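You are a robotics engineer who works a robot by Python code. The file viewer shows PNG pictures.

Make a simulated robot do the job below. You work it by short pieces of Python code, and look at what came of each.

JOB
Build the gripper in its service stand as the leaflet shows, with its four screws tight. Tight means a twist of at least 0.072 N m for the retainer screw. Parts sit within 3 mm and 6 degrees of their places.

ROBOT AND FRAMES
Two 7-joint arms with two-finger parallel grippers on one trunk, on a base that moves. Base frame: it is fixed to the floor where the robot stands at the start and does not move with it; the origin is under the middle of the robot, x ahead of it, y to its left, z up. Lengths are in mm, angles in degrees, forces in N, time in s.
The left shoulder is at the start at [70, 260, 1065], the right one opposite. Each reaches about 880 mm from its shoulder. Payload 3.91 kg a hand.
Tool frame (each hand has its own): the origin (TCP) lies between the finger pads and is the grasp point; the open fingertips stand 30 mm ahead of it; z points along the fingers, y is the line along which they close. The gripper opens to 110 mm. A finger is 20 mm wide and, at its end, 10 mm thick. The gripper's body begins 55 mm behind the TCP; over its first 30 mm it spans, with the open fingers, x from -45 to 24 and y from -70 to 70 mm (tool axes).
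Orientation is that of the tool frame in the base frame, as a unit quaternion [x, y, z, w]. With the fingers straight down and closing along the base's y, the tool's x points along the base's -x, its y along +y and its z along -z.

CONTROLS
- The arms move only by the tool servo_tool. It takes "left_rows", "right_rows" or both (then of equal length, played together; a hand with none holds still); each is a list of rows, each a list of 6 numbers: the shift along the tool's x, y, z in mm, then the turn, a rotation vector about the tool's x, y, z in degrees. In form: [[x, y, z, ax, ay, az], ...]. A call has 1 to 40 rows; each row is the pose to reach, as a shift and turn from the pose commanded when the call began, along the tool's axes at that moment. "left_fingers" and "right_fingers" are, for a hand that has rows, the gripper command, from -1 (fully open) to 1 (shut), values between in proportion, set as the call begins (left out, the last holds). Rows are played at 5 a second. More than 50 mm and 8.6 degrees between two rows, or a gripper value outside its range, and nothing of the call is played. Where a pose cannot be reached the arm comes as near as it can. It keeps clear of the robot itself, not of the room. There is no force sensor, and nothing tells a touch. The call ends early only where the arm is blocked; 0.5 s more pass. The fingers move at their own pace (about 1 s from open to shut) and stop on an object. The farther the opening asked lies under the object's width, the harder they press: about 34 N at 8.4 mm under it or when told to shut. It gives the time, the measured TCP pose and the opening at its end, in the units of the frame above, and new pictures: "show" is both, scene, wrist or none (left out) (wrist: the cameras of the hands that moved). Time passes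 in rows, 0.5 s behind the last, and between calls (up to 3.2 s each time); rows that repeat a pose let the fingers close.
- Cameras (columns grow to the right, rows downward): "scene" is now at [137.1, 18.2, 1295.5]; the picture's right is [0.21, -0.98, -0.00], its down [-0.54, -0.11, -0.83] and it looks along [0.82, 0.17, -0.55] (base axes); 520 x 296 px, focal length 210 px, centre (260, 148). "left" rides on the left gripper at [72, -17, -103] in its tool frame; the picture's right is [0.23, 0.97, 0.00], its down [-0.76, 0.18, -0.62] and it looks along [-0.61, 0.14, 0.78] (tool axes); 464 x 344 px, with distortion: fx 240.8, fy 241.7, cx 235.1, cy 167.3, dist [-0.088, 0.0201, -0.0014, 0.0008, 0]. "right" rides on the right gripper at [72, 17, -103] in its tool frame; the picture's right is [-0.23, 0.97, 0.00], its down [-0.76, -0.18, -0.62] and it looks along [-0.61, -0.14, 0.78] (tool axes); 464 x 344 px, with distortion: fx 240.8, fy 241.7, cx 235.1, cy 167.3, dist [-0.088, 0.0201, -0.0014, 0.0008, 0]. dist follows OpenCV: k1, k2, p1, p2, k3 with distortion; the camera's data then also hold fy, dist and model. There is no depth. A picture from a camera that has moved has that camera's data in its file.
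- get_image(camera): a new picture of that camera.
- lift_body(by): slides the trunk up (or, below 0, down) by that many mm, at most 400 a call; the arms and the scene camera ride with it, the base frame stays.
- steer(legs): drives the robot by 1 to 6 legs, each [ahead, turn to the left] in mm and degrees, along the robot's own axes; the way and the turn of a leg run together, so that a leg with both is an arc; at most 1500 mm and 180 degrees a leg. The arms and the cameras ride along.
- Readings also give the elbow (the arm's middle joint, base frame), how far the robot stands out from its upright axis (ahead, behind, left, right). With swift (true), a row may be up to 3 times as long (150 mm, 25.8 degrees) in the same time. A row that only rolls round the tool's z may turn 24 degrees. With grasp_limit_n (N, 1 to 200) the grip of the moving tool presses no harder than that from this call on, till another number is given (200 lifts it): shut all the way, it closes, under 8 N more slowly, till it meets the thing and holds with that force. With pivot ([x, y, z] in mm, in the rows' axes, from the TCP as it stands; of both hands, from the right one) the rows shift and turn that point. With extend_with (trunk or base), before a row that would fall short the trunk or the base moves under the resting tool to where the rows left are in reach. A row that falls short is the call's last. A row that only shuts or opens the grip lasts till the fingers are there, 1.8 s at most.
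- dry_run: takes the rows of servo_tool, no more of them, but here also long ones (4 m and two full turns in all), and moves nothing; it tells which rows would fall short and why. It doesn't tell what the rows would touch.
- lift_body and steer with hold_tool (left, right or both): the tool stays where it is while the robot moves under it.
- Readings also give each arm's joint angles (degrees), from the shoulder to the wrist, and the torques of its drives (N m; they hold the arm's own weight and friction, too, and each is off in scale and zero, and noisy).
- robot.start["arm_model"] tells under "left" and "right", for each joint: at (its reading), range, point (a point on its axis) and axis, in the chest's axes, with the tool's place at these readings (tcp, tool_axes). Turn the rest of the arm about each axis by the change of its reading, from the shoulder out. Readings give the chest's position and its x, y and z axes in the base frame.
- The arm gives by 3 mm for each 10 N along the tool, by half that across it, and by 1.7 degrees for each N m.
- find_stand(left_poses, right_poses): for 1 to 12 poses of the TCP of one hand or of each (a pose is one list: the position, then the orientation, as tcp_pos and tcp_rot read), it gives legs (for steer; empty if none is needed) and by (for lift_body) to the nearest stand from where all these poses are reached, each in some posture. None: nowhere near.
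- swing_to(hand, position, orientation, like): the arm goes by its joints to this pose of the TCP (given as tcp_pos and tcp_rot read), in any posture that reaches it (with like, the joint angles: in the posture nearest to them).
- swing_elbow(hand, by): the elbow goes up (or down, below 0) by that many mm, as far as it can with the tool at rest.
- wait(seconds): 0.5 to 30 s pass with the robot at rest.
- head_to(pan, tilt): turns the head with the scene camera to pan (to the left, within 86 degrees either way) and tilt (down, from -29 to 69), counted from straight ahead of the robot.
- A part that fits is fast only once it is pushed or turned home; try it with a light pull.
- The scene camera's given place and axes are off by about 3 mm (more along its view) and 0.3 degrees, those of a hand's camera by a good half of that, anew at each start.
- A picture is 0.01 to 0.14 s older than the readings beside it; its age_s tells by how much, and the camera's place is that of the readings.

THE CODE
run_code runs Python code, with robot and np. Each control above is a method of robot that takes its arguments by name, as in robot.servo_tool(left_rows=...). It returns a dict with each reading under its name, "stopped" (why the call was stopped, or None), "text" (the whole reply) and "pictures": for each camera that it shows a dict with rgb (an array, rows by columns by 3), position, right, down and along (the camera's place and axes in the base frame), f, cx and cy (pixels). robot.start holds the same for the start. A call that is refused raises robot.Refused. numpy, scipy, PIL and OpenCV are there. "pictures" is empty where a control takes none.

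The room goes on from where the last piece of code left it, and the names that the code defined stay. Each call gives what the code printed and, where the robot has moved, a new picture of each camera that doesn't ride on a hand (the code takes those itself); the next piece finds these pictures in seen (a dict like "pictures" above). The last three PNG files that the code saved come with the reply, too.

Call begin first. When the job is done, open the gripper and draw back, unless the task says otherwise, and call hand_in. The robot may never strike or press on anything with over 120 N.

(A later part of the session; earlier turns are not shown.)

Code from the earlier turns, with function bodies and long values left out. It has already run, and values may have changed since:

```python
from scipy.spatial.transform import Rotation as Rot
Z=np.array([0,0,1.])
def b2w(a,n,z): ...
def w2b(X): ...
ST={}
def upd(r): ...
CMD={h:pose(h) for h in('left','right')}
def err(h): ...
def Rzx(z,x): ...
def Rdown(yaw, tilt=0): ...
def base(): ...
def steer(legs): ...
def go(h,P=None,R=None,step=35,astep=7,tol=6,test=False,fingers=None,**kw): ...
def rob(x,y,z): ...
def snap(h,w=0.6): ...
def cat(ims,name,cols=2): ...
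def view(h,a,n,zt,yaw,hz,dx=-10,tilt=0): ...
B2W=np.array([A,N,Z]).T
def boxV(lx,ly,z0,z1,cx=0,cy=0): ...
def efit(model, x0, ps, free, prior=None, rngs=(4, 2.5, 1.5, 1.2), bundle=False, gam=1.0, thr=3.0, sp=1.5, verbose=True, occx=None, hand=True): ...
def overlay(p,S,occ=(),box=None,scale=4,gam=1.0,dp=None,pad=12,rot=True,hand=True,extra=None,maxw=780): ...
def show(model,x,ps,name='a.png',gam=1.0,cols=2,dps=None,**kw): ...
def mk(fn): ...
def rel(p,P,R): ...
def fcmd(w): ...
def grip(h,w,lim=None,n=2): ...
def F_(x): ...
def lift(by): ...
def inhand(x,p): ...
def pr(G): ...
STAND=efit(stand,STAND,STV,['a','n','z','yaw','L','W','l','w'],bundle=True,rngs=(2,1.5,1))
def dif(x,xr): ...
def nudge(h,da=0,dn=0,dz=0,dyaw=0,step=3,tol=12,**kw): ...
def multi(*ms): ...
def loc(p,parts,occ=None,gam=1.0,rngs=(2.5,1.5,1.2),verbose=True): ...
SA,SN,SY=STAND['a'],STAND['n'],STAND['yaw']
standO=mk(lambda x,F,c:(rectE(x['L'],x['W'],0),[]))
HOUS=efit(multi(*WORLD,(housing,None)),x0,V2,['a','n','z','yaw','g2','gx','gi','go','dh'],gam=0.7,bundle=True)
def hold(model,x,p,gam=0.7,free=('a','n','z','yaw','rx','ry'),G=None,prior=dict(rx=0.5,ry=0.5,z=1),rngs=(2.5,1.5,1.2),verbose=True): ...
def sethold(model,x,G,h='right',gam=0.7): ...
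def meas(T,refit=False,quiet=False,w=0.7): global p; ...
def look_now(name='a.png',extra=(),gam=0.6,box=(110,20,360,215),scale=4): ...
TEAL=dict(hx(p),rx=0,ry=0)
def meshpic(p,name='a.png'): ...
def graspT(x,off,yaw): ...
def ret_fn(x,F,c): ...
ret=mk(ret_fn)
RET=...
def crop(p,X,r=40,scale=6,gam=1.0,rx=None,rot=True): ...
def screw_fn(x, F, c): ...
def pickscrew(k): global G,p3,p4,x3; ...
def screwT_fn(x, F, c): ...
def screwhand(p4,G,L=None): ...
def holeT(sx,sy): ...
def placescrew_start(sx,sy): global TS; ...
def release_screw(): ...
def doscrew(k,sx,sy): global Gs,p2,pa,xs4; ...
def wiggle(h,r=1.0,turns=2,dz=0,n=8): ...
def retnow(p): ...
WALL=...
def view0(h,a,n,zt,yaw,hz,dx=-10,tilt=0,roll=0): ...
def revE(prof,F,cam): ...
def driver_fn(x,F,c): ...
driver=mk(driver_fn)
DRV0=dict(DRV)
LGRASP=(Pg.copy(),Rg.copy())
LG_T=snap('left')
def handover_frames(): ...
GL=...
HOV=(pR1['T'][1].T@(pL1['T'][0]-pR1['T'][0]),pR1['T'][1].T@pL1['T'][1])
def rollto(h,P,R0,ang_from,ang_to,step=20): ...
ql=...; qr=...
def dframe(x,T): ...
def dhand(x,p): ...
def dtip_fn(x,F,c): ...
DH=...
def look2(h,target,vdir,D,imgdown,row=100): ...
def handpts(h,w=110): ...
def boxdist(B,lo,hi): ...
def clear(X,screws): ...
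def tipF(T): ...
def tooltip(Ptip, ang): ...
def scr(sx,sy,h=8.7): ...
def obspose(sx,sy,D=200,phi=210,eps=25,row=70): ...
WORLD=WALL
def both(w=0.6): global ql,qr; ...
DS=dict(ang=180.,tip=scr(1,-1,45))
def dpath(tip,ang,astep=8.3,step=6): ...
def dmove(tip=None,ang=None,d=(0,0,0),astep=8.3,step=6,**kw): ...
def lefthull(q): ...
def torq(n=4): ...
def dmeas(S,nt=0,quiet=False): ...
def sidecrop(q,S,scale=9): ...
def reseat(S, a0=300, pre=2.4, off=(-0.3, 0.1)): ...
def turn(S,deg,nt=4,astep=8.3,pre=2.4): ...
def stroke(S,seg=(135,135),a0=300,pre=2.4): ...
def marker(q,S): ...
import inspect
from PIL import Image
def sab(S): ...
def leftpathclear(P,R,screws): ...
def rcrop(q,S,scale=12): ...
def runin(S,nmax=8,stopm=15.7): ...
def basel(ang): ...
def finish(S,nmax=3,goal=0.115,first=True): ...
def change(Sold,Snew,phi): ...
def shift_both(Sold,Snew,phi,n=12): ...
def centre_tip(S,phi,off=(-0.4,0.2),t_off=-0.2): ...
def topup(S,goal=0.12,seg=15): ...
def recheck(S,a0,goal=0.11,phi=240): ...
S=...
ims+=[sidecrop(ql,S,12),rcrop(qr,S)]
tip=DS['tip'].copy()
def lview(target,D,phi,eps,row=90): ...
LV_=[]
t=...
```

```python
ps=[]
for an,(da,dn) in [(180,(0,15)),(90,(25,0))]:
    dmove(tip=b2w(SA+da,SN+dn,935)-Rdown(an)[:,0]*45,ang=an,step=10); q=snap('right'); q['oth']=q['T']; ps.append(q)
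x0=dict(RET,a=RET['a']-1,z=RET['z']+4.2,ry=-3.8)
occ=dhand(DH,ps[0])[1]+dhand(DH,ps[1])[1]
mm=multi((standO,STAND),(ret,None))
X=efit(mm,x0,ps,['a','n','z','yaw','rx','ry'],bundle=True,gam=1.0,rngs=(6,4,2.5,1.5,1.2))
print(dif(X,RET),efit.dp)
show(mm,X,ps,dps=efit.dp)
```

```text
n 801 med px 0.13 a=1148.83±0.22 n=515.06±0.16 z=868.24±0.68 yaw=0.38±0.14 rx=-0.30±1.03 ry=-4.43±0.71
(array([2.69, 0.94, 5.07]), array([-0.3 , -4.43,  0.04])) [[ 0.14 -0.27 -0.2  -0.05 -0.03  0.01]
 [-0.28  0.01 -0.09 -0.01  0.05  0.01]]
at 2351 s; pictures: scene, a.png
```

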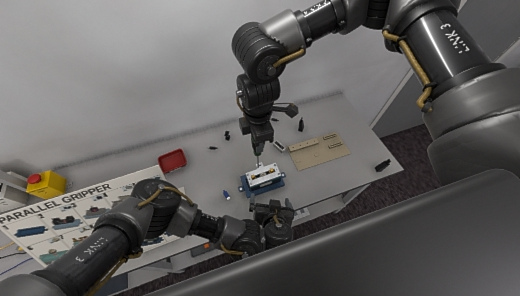

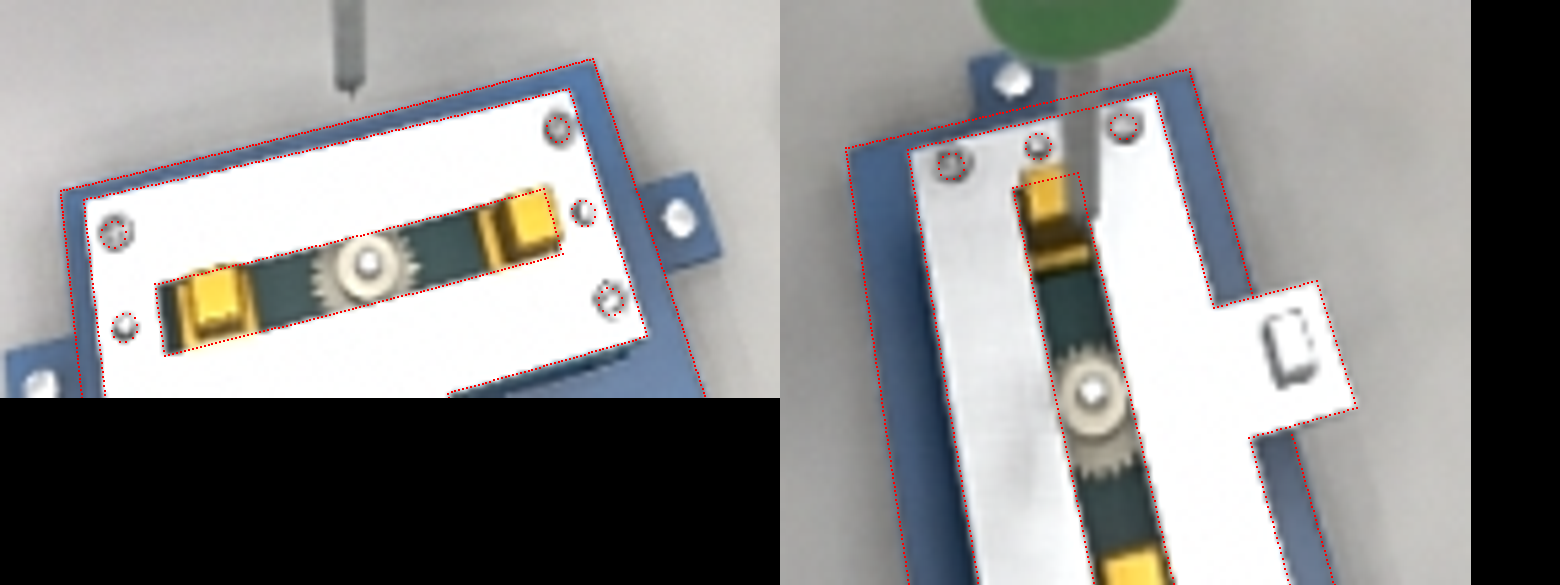

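```python
XT=dict(X)
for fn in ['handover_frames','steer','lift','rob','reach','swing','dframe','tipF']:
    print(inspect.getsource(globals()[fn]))
print(DRV0); print(LGRASP); print(LG_T); print(HOV)
print(base(), ST['left_joint angles'], ST['right_joint angles'])
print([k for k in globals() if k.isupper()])
```

```text
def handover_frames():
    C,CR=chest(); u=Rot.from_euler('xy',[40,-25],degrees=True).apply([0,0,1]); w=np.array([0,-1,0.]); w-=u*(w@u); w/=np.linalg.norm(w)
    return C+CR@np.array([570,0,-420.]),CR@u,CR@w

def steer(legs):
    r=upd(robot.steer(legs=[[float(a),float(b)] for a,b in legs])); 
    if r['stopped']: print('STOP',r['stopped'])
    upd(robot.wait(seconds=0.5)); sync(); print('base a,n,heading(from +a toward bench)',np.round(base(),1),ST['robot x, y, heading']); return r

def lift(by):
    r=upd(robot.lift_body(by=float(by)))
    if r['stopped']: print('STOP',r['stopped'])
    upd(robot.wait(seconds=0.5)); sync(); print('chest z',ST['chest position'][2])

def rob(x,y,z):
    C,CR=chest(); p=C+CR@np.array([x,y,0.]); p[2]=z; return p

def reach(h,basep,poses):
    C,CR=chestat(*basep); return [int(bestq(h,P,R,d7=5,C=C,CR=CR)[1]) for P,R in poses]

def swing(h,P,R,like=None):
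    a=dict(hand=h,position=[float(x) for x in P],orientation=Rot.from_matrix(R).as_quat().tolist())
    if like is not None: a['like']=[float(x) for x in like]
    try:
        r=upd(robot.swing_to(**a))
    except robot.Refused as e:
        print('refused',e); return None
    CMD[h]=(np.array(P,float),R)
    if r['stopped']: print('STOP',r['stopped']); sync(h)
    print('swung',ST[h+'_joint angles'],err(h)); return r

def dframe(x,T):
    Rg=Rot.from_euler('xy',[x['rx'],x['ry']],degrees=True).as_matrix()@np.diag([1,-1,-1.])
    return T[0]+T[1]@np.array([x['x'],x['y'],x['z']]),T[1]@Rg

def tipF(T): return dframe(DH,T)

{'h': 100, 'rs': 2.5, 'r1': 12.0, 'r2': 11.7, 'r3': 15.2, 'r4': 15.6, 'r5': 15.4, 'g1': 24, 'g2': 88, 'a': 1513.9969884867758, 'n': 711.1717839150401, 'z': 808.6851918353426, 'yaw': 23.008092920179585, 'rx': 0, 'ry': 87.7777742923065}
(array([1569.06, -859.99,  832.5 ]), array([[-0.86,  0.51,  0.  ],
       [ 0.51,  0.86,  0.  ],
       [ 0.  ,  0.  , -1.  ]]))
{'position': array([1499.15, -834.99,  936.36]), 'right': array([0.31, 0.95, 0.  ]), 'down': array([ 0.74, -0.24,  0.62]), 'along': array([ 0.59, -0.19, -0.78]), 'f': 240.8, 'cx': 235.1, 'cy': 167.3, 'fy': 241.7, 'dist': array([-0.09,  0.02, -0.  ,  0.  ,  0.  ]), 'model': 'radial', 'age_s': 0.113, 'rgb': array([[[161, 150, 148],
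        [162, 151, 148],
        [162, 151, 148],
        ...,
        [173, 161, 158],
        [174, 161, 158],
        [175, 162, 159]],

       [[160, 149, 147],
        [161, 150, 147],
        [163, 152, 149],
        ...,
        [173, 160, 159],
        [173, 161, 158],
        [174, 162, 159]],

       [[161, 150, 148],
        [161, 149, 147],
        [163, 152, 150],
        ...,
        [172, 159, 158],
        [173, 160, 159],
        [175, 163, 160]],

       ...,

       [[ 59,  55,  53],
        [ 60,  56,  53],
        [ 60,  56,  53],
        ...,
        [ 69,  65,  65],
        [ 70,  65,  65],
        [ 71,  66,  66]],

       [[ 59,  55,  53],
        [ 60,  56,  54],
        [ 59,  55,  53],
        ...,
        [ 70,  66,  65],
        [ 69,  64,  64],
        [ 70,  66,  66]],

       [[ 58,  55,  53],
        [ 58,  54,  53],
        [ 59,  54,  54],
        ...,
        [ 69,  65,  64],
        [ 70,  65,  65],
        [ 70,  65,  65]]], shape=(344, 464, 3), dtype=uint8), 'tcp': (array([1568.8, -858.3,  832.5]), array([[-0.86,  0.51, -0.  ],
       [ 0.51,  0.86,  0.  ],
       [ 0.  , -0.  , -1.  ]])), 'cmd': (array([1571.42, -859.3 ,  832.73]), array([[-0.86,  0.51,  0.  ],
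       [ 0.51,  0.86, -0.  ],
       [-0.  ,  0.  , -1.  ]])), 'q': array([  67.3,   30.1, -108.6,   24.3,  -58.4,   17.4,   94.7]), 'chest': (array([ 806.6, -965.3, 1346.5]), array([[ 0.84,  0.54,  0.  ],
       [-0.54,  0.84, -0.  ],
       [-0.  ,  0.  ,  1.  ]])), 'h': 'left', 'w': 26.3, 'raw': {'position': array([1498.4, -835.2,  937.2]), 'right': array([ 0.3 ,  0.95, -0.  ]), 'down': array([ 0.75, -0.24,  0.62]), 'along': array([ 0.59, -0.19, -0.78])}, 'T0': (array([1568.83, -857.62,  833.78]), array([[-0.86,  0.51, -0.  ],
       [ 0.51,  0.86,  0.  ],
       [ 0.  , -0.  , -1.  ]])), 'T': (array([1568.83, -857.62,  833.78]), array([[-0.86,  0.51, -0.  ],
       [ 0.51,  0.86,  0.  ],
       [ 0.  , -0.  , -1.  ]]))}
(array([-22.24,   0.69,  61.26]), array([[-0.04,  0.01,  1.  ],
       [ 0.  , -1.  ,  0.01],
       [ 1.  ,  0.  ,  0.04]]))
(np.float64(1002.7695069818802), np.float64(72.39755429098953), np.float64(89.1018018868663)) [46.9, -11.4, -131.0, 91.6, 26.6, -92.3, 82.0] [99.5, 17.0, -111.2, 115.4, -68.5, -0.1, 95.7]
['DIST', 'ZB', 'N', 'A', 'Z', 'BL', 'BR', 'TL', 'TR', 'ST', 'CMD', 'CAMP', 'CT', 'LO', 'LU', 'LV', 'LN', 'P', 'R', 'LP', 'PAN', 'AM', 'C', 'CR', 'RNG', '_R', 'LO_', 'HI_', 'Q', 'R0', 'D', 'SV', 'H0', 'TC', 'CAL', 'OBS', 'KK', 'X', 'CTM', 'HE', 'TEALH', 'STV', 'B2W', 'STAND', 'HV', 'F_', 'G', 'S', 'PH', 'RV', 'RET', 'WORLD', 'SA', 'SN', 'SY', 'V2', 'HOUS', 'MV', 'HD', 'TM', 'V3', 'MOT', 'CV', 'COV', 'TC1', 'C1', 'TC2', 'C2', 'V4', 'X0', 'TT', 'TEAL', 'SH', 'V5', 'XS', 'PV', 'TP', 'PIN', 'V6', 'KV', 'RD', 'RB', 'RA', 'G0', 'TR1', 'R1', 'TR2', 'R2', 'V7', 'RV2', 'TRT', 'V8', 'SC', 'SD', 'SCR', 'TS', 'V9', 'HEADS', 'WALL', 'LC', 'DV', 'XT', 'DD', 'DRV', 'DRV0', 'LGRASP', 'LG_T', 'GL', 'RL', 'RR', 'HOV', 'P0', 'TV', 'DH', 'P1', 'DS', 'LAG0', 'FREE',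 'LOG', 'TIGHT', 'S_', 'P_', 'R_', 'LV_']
at 2351 s; pictures: none, as the robot has not moved
```

```python
P0,R0=CMD['left']
print(go('left',P0-40*R0[:,2]+[0,0,90],R0,test=True))
dmove(tip=b2w(1230,480,990),step=20)
P1=P0+[0,0,110]+b2w(-100,0,0)
print(leftpathclear(P0+[0,0,60],R0,[(1230,480)]))
go('left',P0+[0,0,60],R0); 
print(leftpathclear(P1,R0,[(1230,480)]),go('left',P1,R0,test=True))
go('left',P1,R0)
print(leftpathclear(b2w(930,440,1165),Rdown(-55),[(1230,480)]),go('left',b2w(930,440,1165),Rdown(-55),test=True))
```

```text
every row is in reach
35.89319509468357
72.01669935522818 every row is in reach
55.1579161668686 left hand would fall short: row 4, 5, 6, 7, 8 (row 4: joint 6 at its end (1 is at the shoulder); short by 24.0 mm and 7.0 degrees; another posture of the arm reaches the last pose; with extend_with the robot looks for a place from which the rows are in reach) || other way: left hand would fall short: row 17, 18, 19, 20, 21, 22, 23, 24, 25, 26, 27, 28, 29, 30, 31, 32, 33, 34, 35, 36, 37, 38, 39, 40 (row 17: joint 5, 6, 7 at its end (1 is at the shoulder); short by 8.0 mm and 16.0 degrees; another posture of the arm reaches the last pose; with extend_with the robot looks for a place from which the rows are in reach)
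at 2355 s; pictures: scene
```

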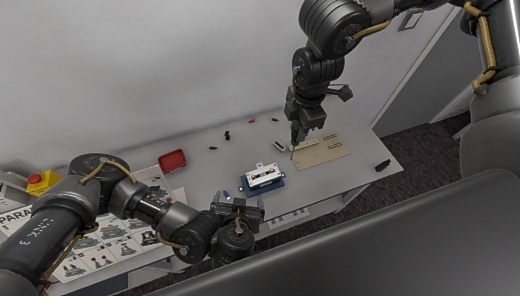

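```python
_,Rv=obspose(1,-1,phi=215)
Pv=b2w(1040,430,1070)
print(leftpathclear(Pv,Rv,[(1230,480)]),go('left',Pv,Rv,test=True))
go('left',Pv,Rv)
t=go('left',b2w(930,440,1165),Rdown(-55),test=True)
print(leftpathclear(b2w(930,440,1165),Rdown(-55),[(1230,480)]),t,ST['left_joint angles'])
if 'every row' in t[:30]: go('left',b2w(930,440,1165),Rdown(-55))
print(ST['left_joint angles'])
```

```text
74.03690128487136 left hand would fall short: row 5, 6 (row 5: the arm can't take that pose from this posture; short by 8.0 mm and 5.0 degrees; another posture of the arm reaches the last pose; with extend_with the robot looks for a place from which the rows are in reach) || other way: left hand would fall short: row 12, 13, 14, 15, 16, 17, 18, 19, 20, 21, 22, 23, 24, 25, 26, 27, 28, 29, 30, 31, 32, 33, 34, 35, 36, 37, 38, 39, 40 (row 12: joint 3, 7 at its end (1 is at the shoulder); short by 3.0 mm and 7.0 degrees; another posture of the arm reaches the last pose; with extend_with the robot looks for a place from which the rows are in reach)
NOT REACHED: left hand would fall short: row 5, 6 (row 5: the arm can't take that pose from this posture; short by 8.0 mm and 5.0 degrees; another posture of the arm reaches the last pose; with extend_with the robot looks for a place from which the rows are in reach) || other way: left hand would fall short: row 12, 13, 14, 15, 16, 17, 18, 19, 20, 21, 22, 23, 24, 25, 26, 27, 28, 29, 30, 31, 32, 33, 34, 35, 36, 37, 38, 39, 40 (row 12: joint 3, 7 at its end (1 is at the shoulder); short by 3.0 mm and 7.0 degrees; another posture of the arm reaches the last pose; with extend_with the robot looks for a place from which the rows are in reach)
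Traceback (most recent call last):
  File "code176", line 4, in <module>
    go('left',Pv,Rv)
    ~~^^^^^^^^^^^^^^
  File "code30", line 22, in go
    if 'every row' not in t[:30]: print('NOT REACHED:',t); raise Off()
                                                           ^^^^^^^^^^^
Off
at 2355 s; pictures: scene
```

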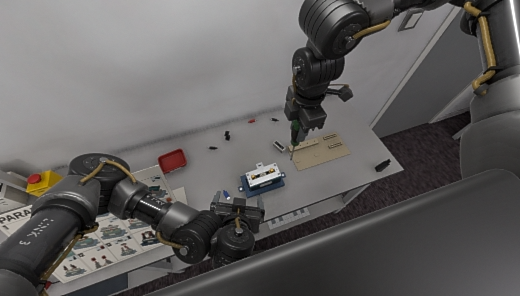

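```python
print(ST['left_joint angles'],w2b(CMD['left'][0]),w2b(np.array(ST['left_elbow'])))
print([j['range'] for j in robot.start['arm_model']['left']['joints']] if 'joints' in robot.start['arm_model']['left'] else robot.start['arm_model']['left'].keys())
P0,R0=CMD['left']
for phi in (240,225,210):
  for pos in [(1080,470,1010),(1120,480,1010),(1060,500,1030),(1000,500,1060)]:
    _,Rv=obspose(1,-1,phi=phi); Pv=b2w(*pos)
    print(phi,pos,round(leftpathclear(Pv,Rv,[(1230,480)])),go('left',Pv,Rv,test=True)[:100])
```

```text
[59.1, 1.3, -125.9, 125.0, 10.8, -108.2, 94.7] [1028.07  391.71 1022.82] [ 764.15  461.72 1202.4 ]
dict_keys(['at', 'range', 'point', 'axis', 'slides', 'tcp', 'tool_axes'])
240 (1080, 470, 1010) 32 every row is in reach
240 (1120, 480, 1010) -7 every row is in reach
240 (1060, 500, 1030) 23 every row is in reach
240 (1000, 500, 1060) 55 every row is in reach
225 (1080, 470, 1010) 47 every row is in reach
225 (1120, 480, 1010) 7 every row is in reach
225 (1060, 500, 1030) 38 every row is in reach
225 (1000, 500, 1060) 46 every row is in reach
210 (1080, 470, 1010) 61 every row is in reach
210 (1120, 480, 1010) 20 every row is in reach
210 (1060, 500, 1030) 45 every row is in reach
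210 (1000, 500, 1060) 11 every row is in reach
at 2355 s; pictures: scene
```

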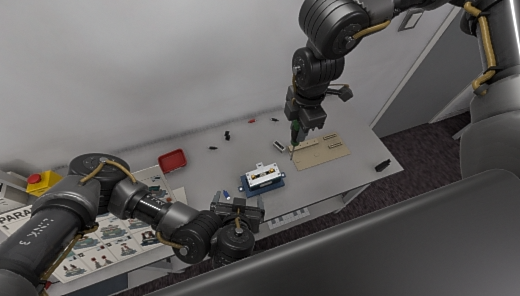

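```python
_,Rv=obspose(1,-1,phi=210)
go('left',b2w(1075,470,1020),Rv)
for pos in [(930,440,1165),(980,470,1165),(1000,480,1140)]:
    t=go('left',b2w(*pos),Rdown(-55),test=True); c=leftpathclear(b2w(*pos),Rdown(-55),[(1230,480)])
    print(pos,c,t[:150])
    if 'every row' in t[:30] and c>30: go('left',b2w(*pos),Rdown(-55)); break
print(ST['left_joint angles'])
```

```text
(930, 440, 1165) 47.400528223914364 every row is in reach
[104.5, 8.9, -103.3, 129.1, -72.7, 4.1, 155.0]
at 2360 s; pictures: scene
```

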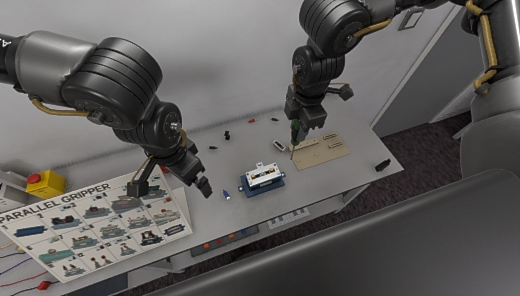

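```python
dmove(tip=b2w(1200,470,1010),step=20)
steer([[0,-base()[2]+1.5],[252,0]])
steer([[0,58-base()[2]]])
Gp,u,w=handover_frames()
print(w2b(Gp),w2b(u)-w2b(0*u),w2b(w))
PRh,RRh=Gp+61*u,Rzx(-u,w)
PLh,RLh=PRh+RRh@HOV[0],RRh@HOV[1]
print(w2b(PRh),w2b(PLh),w2b(Gp-20*w))
print(go('right',PRh,RRh,test=True)); print(go('left',PLh-110*RLh[:,2],RLh,test=True))
print(ST['right_joint angles'],w2b(CMD['right'][0]),w2b(CMD['left'][0]))
```

```text
base a,n,heading(from +a toward bench) [1251.5   78.6    1.4] [804.3, -963.3, -52.1]
base a,n,heading(from +a toward bench) [1249.9   78.    57.9] [799.6, -960.7, 4.0]
[1552.34  561.06  995.59] [ 0.37 -0.62  0.69] [ 0.79 -0.18 -0.58]
[1575.1   523.51 1037.94] [1534.27  564.61 1008.07] [1536.47  564.58 1007.24]
every row is in reach
every row is in reach
[110.3, 30.2, -109.1, 133.0, -71.0, 6.4, 100.6] [1628.82  316.06 1188.5 ] [1381.62  431.38 1164.8 ]
at 2372 s; pictures: scene
```

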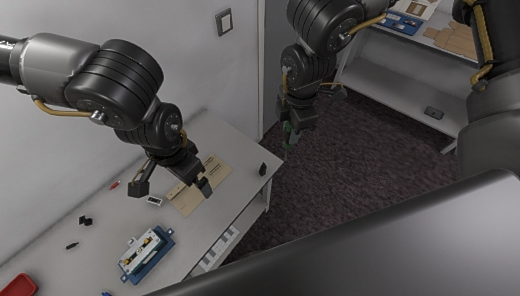

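```python
go('right',PRh,RRh)
go('left',PLh-110*RLh[:,2],RLh,fingers=fcmd(58))
both()
print(err('left'),err('right'),w2b(np.array(ST['left_elbow'])))
Fd=tipF(qr['T'])
def drvx(F,base_=DRV0):
    e=Rot.from_matrix(B2W.T@F[1]).as_euler('xyz',degrees=True); b=w2b(F[0]); return dict(base_,a=b[0],n=b[1],z=b[2],rx=e[0],ry=e[1],yaw=e[2])
xd=drvx(Fd)
cat([overlay(ql,*driver(xd,ql),box=(0,0,464,300),scale=2,rot=False),Image.fromarray(qr['rgb']).resize((928,688))],'l.png')
```

```text
(array([-1.92, -1.68, -0.61]), array([ 0.05, -0.16,  0.2 ])) (array([-1.4 , -0.31,  0.76]), array([-0.08,  0.12,  0.06])) [1023.97  643.98 1322.8 ]
at 2378 s; pictures: scene, l.png
```

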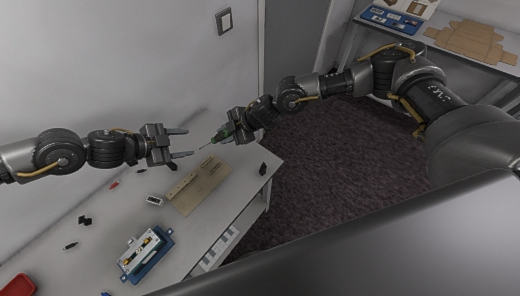

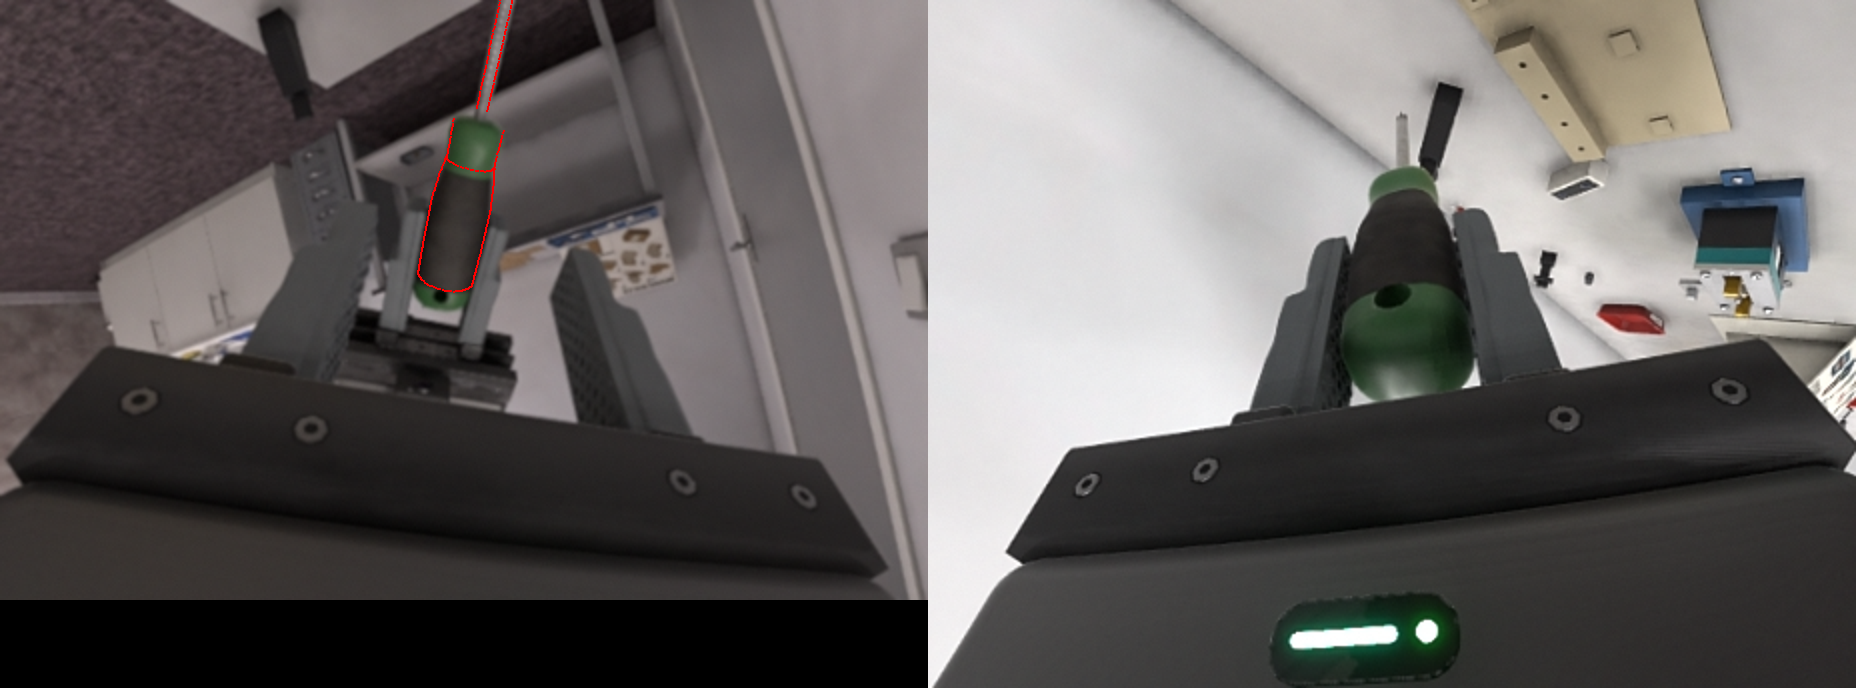

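```python
ax=Fd[1][:,2]; zl=RLh[:,2]-ax*(ax@RLh[:,2]); zl/=np.linalg.norm(zl); xl=ax*np.sign(ax@RLh[:,0])
RL2=Rzx(zl,xl); PL2=Fd[0]+117*ax-20*zl
print(PL2-PLh,Rot.from_matrix(RL2@RLh.T).as_rotvec(degrees=True))
go('left',PL2-40*zl,RL2,step=15); go('left',PL2,RL2,step=6)
both(); xd=drvx(tipF(qr['T']))
xd2=efit(driver,xd,[ql],['a','n','z'],prior=dict(a=2,n=2,z=2),gam=0.7)
print(pr(inhand(xd,ql)),pr(inhand(xd2,ql)))
cat([overlay(ql,*driver(xd2,ql),box=(0,0,464,300),scale=2,rot=False),Image.fromarray(qr['rgb']).resize((928,688))],'l.png')
```

```text
[ 0.82 -0.73 -2.4 ] [-3.29  0.08 -1.17]
n 202 med px 0.20 a=1508.57±0.98 n=629.24±0.47 z=914.02±0.19
(array([118.85,   1.72,  22.11]), array([ 76.1 , -89.39, 103.86])) (array([115.48,   0.94,  20.77]), array([ 76.1 , -89.39, 103.86]))
at 2381 s; pictures: scene, l.png
```

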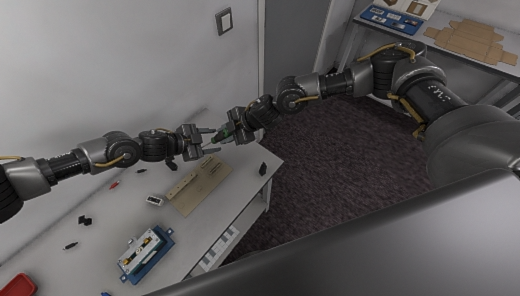

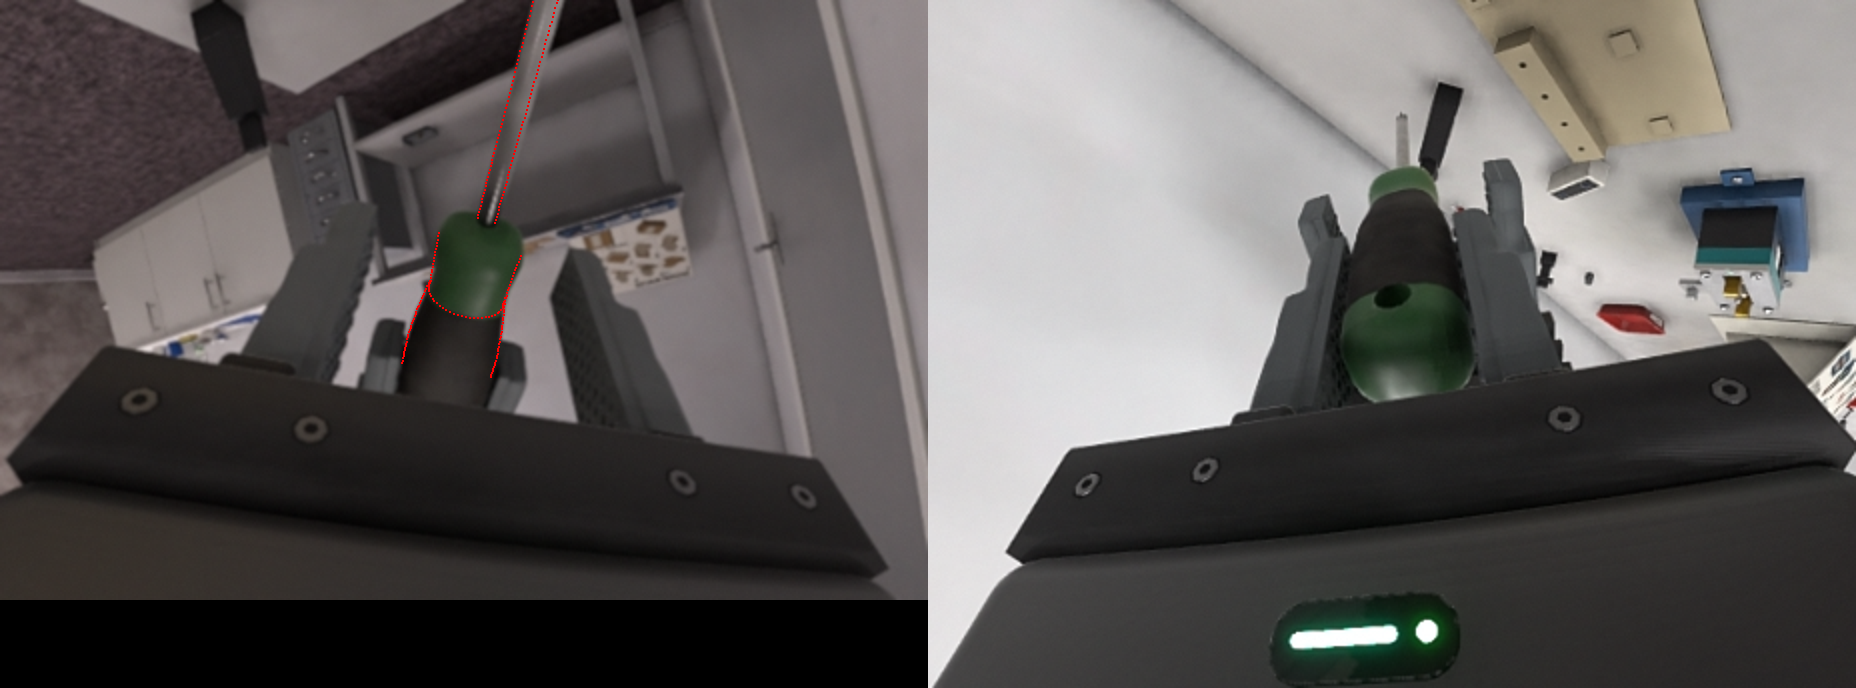

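```python
wl=grip('left',0,lim=200,n=4); print(wl)
wl=grip('left',0,n=2); print(wl)
assert 22<wl<29
print(grip('right',58,n=3))
P,R=CMD['right']; go('right',P-75*R[:,2],R,step=8)
ql=snap('left')
xd3,GD=hold(driver,xd2,ql,free=('a','n','z'),prior=dict(a=2,n=2,z=2))
cat([overlay(ql,*driver(xd3,ql),box=(0,0,464,300),scale=2,rot=False)],'l.png'); print(GL)
```

```text
25.1
25.1
57.6
n 126 med px 0.14 a=1507.43±1.59 n=628.86±0.73 z=914.21±0.18
in hand (array([115.55,   0.27,  19.85]), array([ 75.13, -89.39, 104.85])) 25.1
(array([116.64,   0.53,  25.68]), array([[-0.04, -0.01, -1.  ],
       [ 0.  ,  1.  , -0.01],
       [ 1.  , -0.  , -0.04]]))
at 2389 s; pictures: scene, l.png
```

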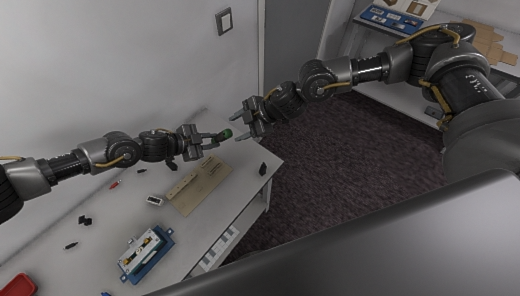

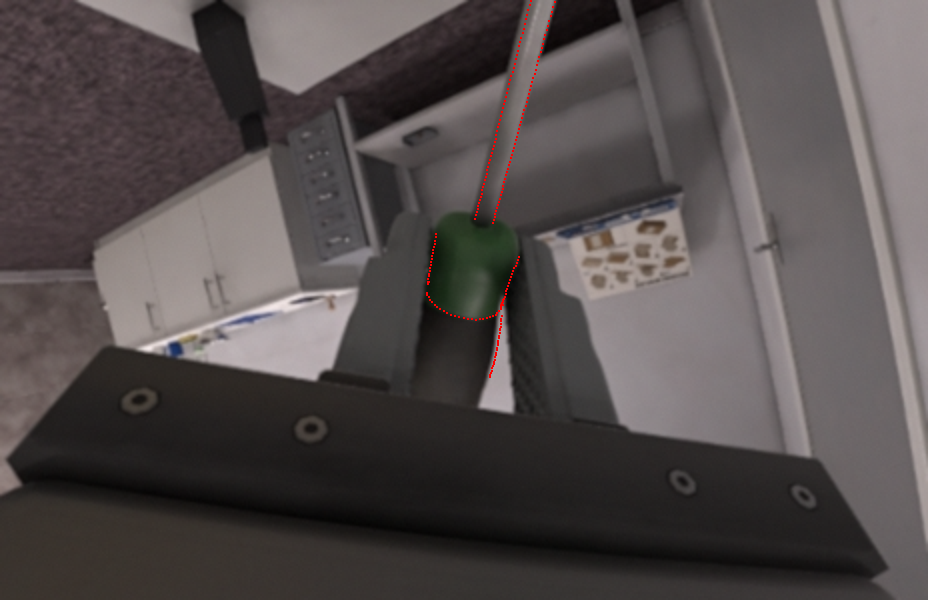

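```python
hd=base()[2]
t=go('right',rob(430,-330,1170),Rdown(hd),test=True); print(t)
go('right',rob(430,-330,1170),Rdown(hd))
b=base(); ang=np.radians(42+hd)
Pl=b2w(b[0]+590*np.cos(ang),b[1]+590*np.sin(ang),1080); Rl=Rdown(23-90+hd-20)
print(w2b(Pl),go('left',Pl,Rl,test=True))
go('left',Pl,Rl)
steer([[0,20-hd]])
lift(1345-ST['chest position'][2])
print(w2b(CMD['left'][0]),w2b(CMD['right'][0]))
```

```text
every row is in reach
[1148.55  658.24 1080.  ] every row is in reach
base a,n,heading(from +a toward bench) [1249.6   77.5   20.2] [804.5, -965.8, -33.5]
chest z 1344.2
[1522.86  598.5  1000.9 ] [1765.23  -84.55 1089.  ]
at 2400 s; pictures: scene
```

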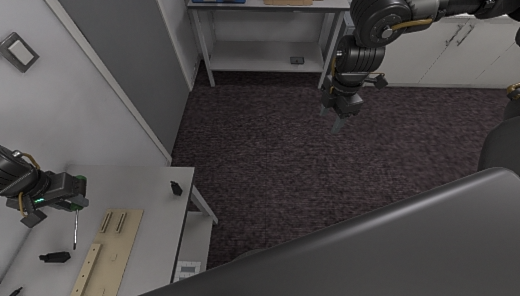

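```python
ql=snap('left'); xd4,GD=hold(driver,xd3,ql,G=GD,free=('a','n','z'),prior=dict(a=2,n=2,z=2))
F0=F_(DRV0); ax0=F0[1][:,2]
# hand pose that lays the driver's axis on its old axis, fingers closing level
axh=GD[1][:,2]; yh=np.array([0,1,0.]); yh-=axh*(yh@axh); yh/=np.linalg.norm(yh)
y0=Rdown(23-90)[:,1].copy(); y0-=ax0*(y0@ax0); y0/=np.linalg.norm(y0)
Rp=np.array([ax0,y0,np.cross(ax0,y0)]).T@np.array([axh,yh,np.cross(axh,yh)]); Pp=F0[0]-Rp@GD[0]
print(w2b(Pp),Rp[:,2], 'lowest fingertip',min((Pp+Rp@np.array([x,y,30]))[2] for x in(-10,10) for y in(-20,20)))
go('left',Pp+[0,0,140],Rp); go('left',Pp+[0,0,50],Rp,step=20)
ql=snap('left'); print(err('left'))
cat([overlay(ql,*driver(DRV0,ql),box=(0,0,464,300),scale=2,rot=False,hand=False),Image.fromarray(LG_T['rgb'][:300]).resize((928,600))],'l.png')
```

```text
n 187 med px 0.19 a=1416.22±0.78 n=552.71±0.49 z=981.06±1.21
in hand (array([115.64,   0.45,  19.88]), array([ 75.13, -89.39, 104.85])) 25.1
[1619.91  755.6   832.71] [ 0.03 -0.02 -1.  ] lowest fingertip 802.3731356636837
(array([-0.57, -1.3 , -0.41]), array([ 0.06, -0.09,  0.09]))
at 2405 s; pictures: scene, l.png
```

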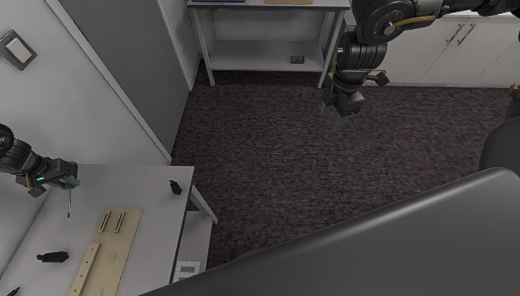

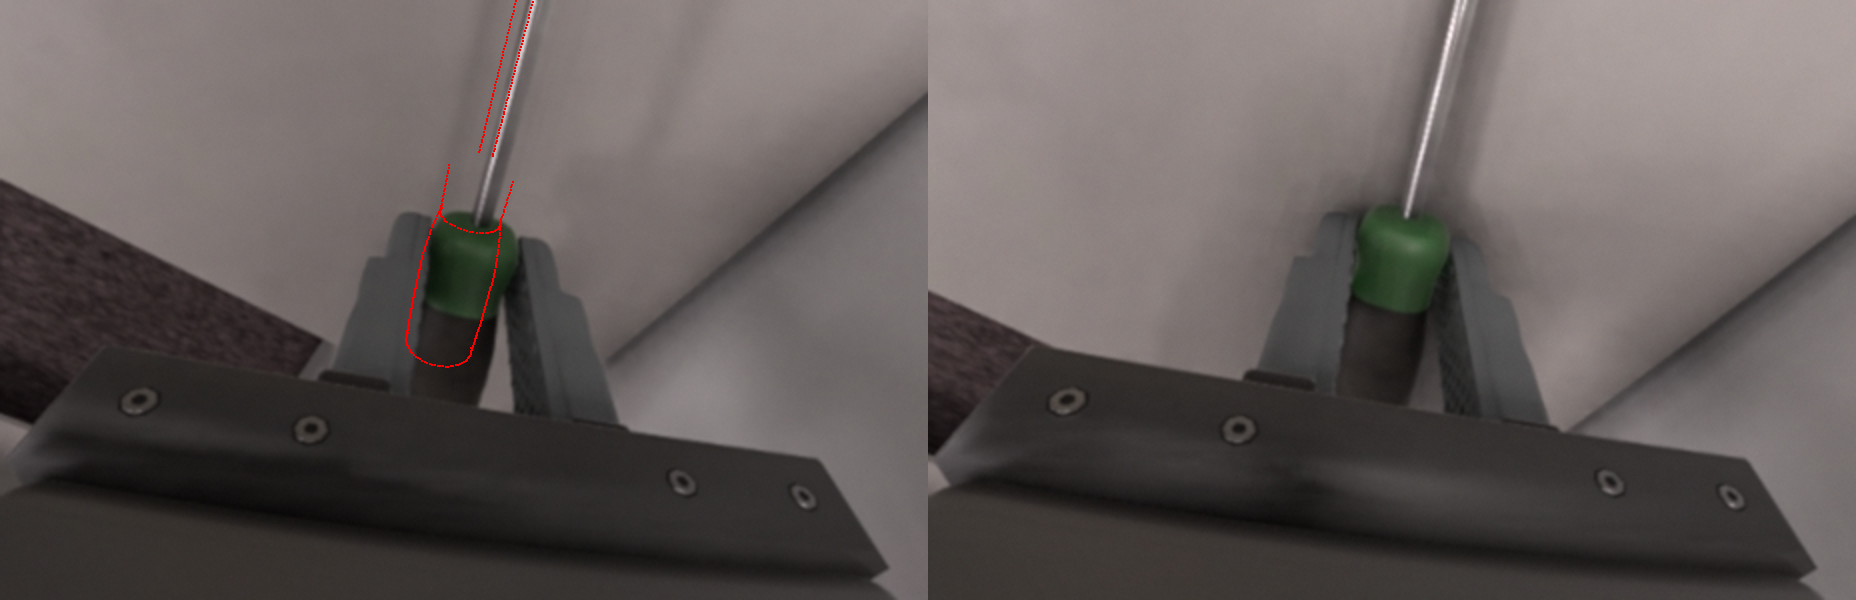

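```python
go('left',Pp+[0,0,8],Rp,step=10); go('left',Pp+[0,0,-0.3],Rp,step=2); print(err('left'))
ims=[snap('left')]
print(grip('left',33,n=4)); upd(robot.wait(seconds=1.5)); ims.append(snap('left'))
print(grip('left',46,n=3)); upd(robot.wait(seconds=1.5)); ims.append(snap('left'))
go('left',Pp+[0,0,90],Rp,step=10); upd(robot.wait(seconds=1.5)); ims.append(snap('left'))
xe=efit(driver,DRV0,[ims[-1]],['a','n','yaw'],gam=0.7,rngs=(8,4,2.5,1.5)); print(dif(xe,DRV0))
cat([overlay(q,*driver(DRV0,q),box=(100,0,380,220),scale=2.5,rot=False) for q in ims],'l.png')
```

```text
(array([ 0.33, -2.1 ,  2.99]), array([ 0.14, -0.23,  0.09]))
33.3
46.6
n 200 med px 0.15 a=1516.03±0.35 n=710.23±0.24 yaw=21.85±0.11
(array([ 0.06, -1.66,  1.5 ]), array([ 1.16,  0.  , -0.05]))
at 2421 s; pictures: scene, l.png
```

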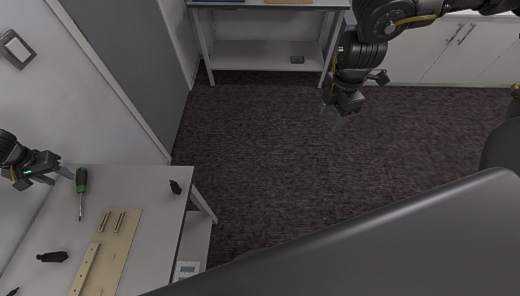

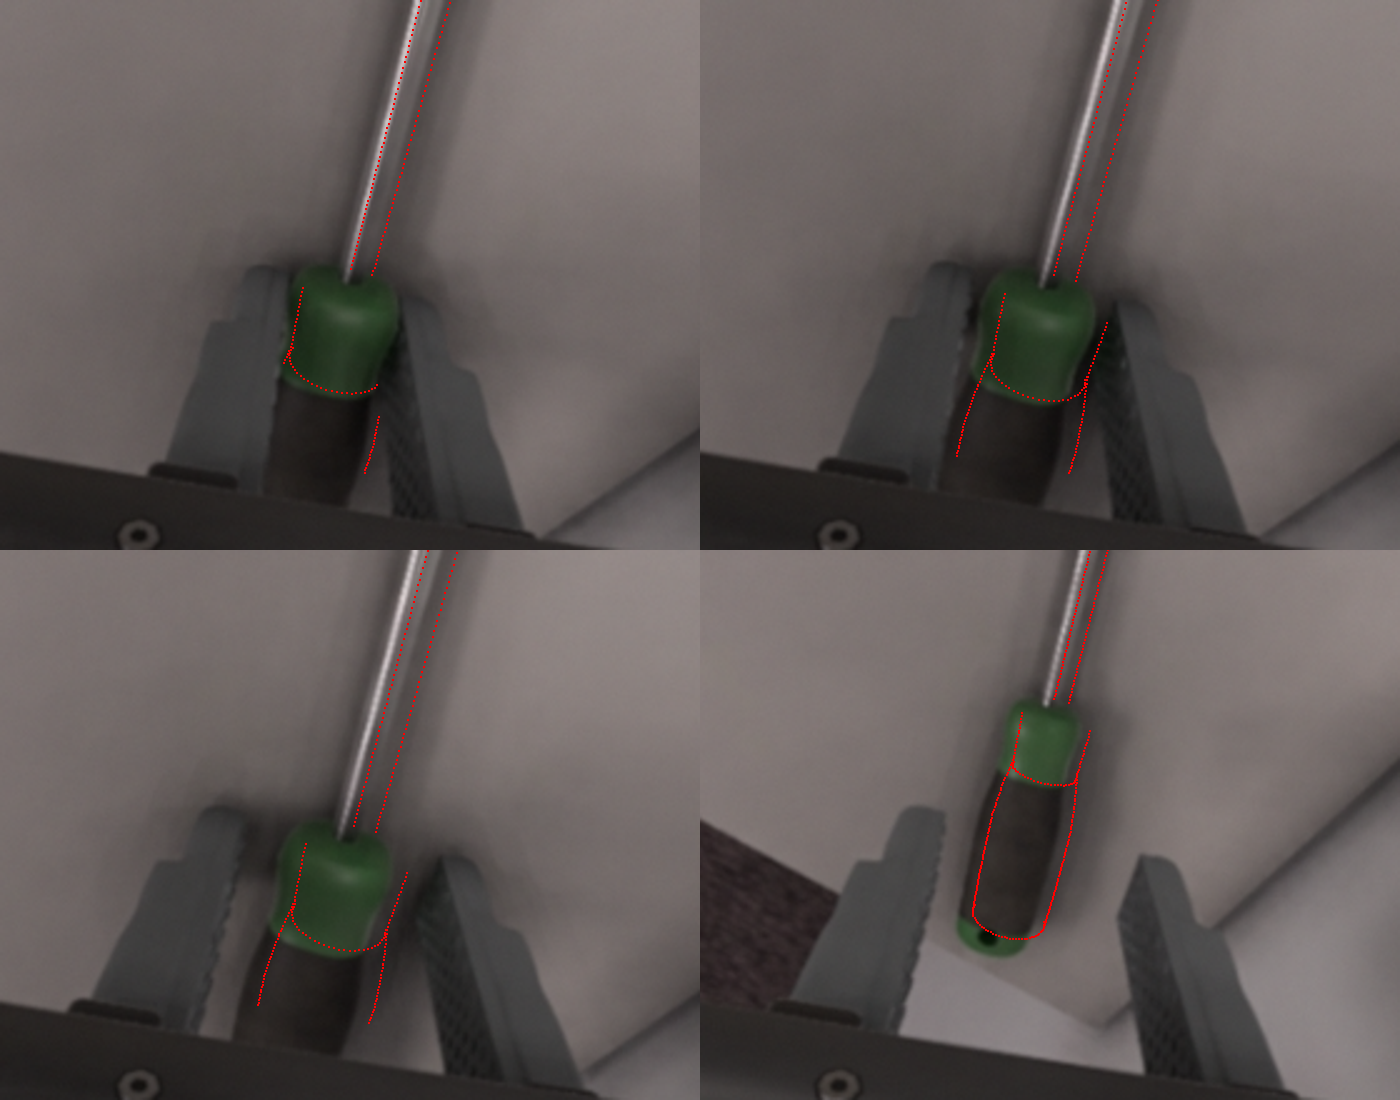

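```python
hd=base()[2]
go('left',Pp+[0,0,200],Rp)
go('left',b2w(1520,560,1120),Rdown(-67))
t=go('left',rob(400,250,1165),Rdown(hd-120),test=True); print(t)
go('left',rob(400,250,1165),Rdown(hd-120))
go('right',rob(430,-250,1130),Rdown(hd))
print(ST['left_joint angles'],w2b(np.array(ST['left_elbow'])),ST['right_joint angles'])
steer([[0,-hd],[-265,0]])
steer([[0,90-base()[2]]])
print(w2b(CMD['left'][0]),w2b(CMD['right'][0]),w2b(np.array(ST['left_elbow'])))
```

```text
every row is in reach
[121.1, 38.6, -111.4, 134.4, -72.3, 16.1, 153.8] [1412.07  643.28 1488.8 ] [116.9, 36.7, -116.0, 127.8, -69.9, 11.2, 88.3]
base a,n,heading(from +a toward bench) [988.4  77.6   0. ] [649.1, -747.7, -54.0]
base a,n,heading(from +a toward bench) [988.8  77.9  90.1] [651.6, -751.6, 36.4]
[ 738.44  478.25 1166.8 ] [1235.7   508.92 1130.1 ] [ 515.72  419.13 1489.1 ]
at 2436 s; pictures: scene
```

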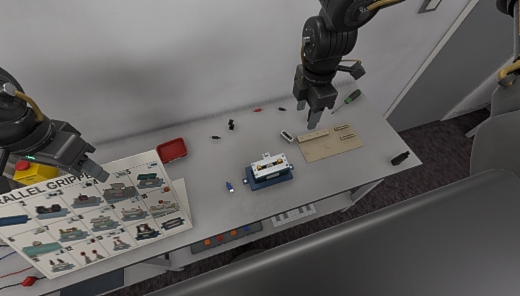

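```python
grip('right',80)
ps=[view('right',SA+10,SN,868,90,70),view('right',SA,SN,868,150,70)]
def stack_fn(x,F,c):
    E,O=ret_fn(x,F,c); return E,list(O)+[boxV(124,58,-54,0)]
stack=mk(stack_fn)
mm=multi((standO,STAND),(stack,None))
for q in ps: loc(q,[(standO,STAND)],stack(XT,q)[1],rngs=(5,3,2,1.2))
X=efit(mm,XT,ps,['a','n','z','yaw','rx','ry'],bundle=True,gam=1.0,rngs=(4,2.5,1.5,1.2))
print(dif(X,RET))
show(mm,X,ps,dps=efit.dp)
```

```text
loc n 189 med 0.09 [-0.13  0.33 -0.26] [ 0.03 -0.02 -0.01]
loc n 105 med 0.09 [ 0.14 -0.6  -0.04] [-0.06  0.05  0.05]
n 1419 med px 0.14 a=1148.55±0.13 n=514.76±0.09 z=866.55±0.24 yaw=0.44±0.06 rx=-0.01±0.26 ry=-4.07±0.15
(array([2.41, 0.64, 3.38]), array([-0.01, -4.07,  0.1 ]))
at 2443 s; pictures: scene, a.png
```

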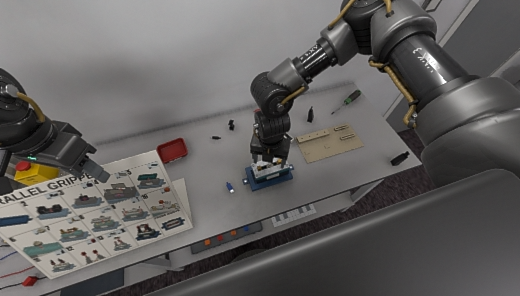

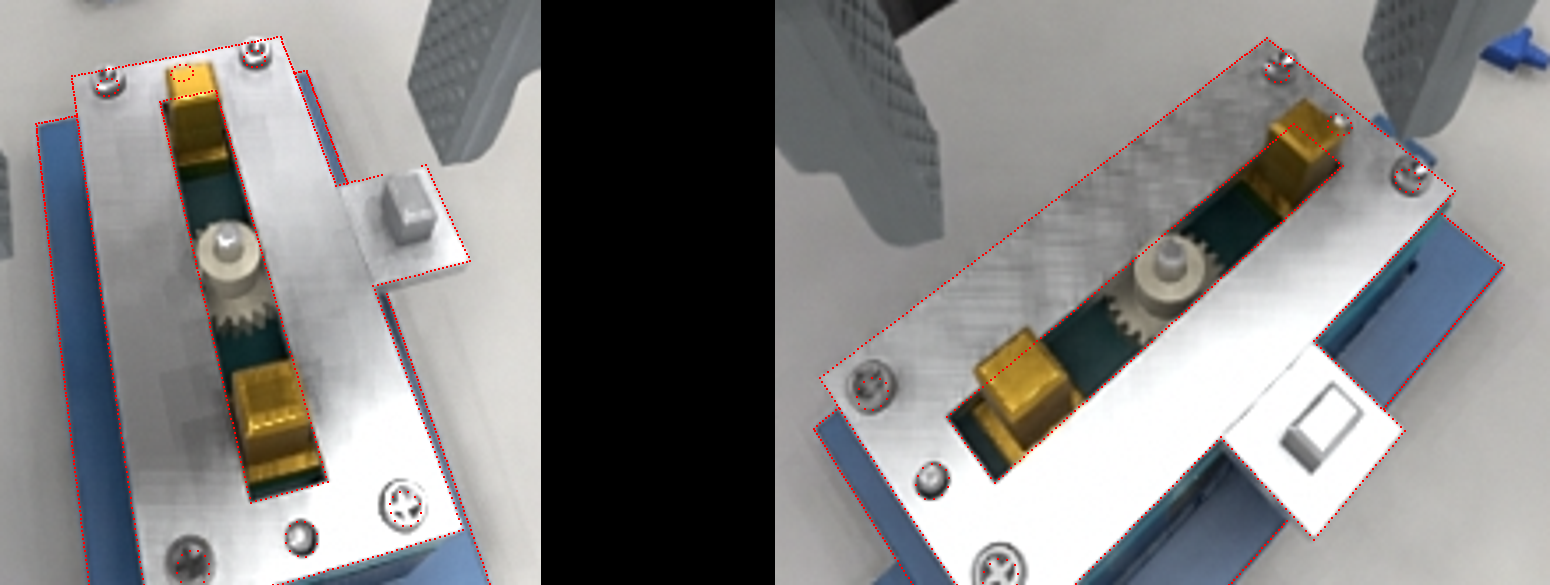

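```python
P,R=graspT(X,(30,0,5),90)
go('right',P-60*R[:,2],R,fingers=fcmd(74))
p=snap('right'); x1=efit(stack,X,[p],['a','n','yaw'],gam=1.0)
P,R=rel(p,*graspT(x1,(30,0,5),90))
go('right',P-25*R[:,2],R,step=10); go('right',P,R,step=5)
p=snap('right'); x2=efit(stack,x1,[p],['a','n','z','yaw'],gam=1.0,prior=dict(z=1),rngs=(2.5,1.5,1.2))
print('tool in part',F_(x2)[1].T@(p['T'][0]-F_(x2)[0]))
cat([overlay(p,*mm(x2,p),box=(40,0,420,230),scale=3)],'a.png')
```

```text
n 395 med px 0.16 a=1148.62±0.07 n=514.83±0.05 yaw=0.45±0.09
n 305 med px 0.18 a=1148.56±0.08 n=515.23±0.09 z=867.61±0.18 yaw=0.32±0.12
tool in part [30.35  1.79  4.15]
at 2449 s; pictures: scene, a.png
```

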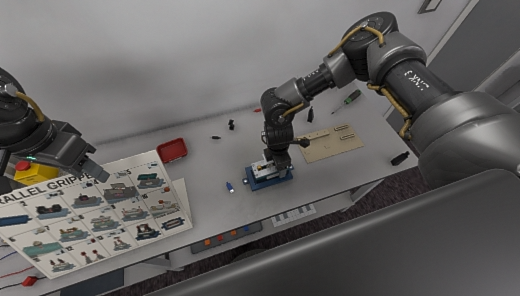

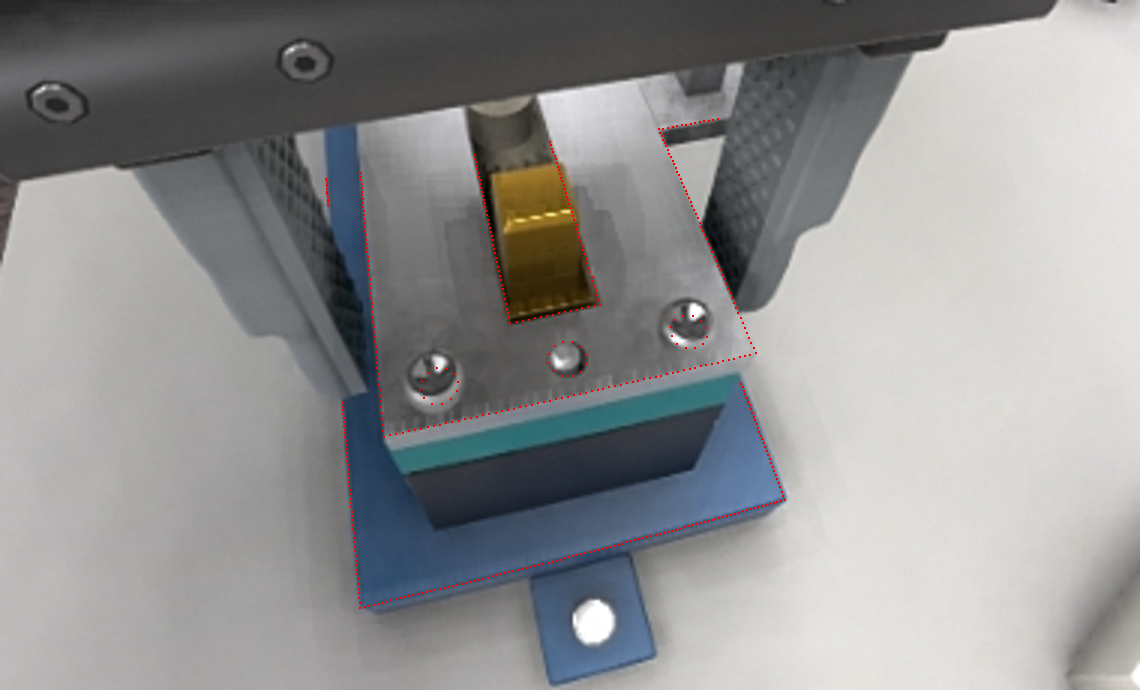

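```python
nudge('right',dn=-1.4)
print(grip('right',0,lim=200,n=4))
p=snap('right'); x3,G=hold(stack,x2,p,gam=1.0)
WORLD_ALL=list(WORLD); WORLD=[(standO,STAND)]
sethold(stack,x3,G,gam=1.0)
T=dict(RET,a=STAND['a']+0.3,n=STAND['n']-0.3,yaw=STAND['yaw'],rx=0,ry=0)
meas(T)
nudge('right',dz=9,step=2); meas(T,refit=True)
look_now(box=(60,0,400,220),scale=3,gam=1)
```

```text
57.6
n 240 med px 0.16 a=1148.20±0.17 n=515.23±0.14 z=866.61±0.38 yaw=0.36±0.17 rx=-0.03±0.39 ry=-4.14±0.41
in hand (array([-30.59,  -0.26,   3.71]), array([0.16, 0.01, 0.13])) 57.6
d [3.24 0.46 3.21] e [-0.05 -4.19 -0.13] lag [ 0.3 -0.5 -0.7] J [24.3, 0.32, 5.12, 1.54] n 154 0.08 sh 0.5 
d [ 3.55  0.04 11.39] e [ 0.06 -4.35 -0.12] lag [ 0.6 -0.9 -1.5] J [25.89, -0.51, 5.9, 2.6] n 144 0.09 sh 0.7  refit [ 3.58  0.03 11.19] [ 0.07 -4.52 -0.16]
at 2455 s; pictures: scene, a.png
```

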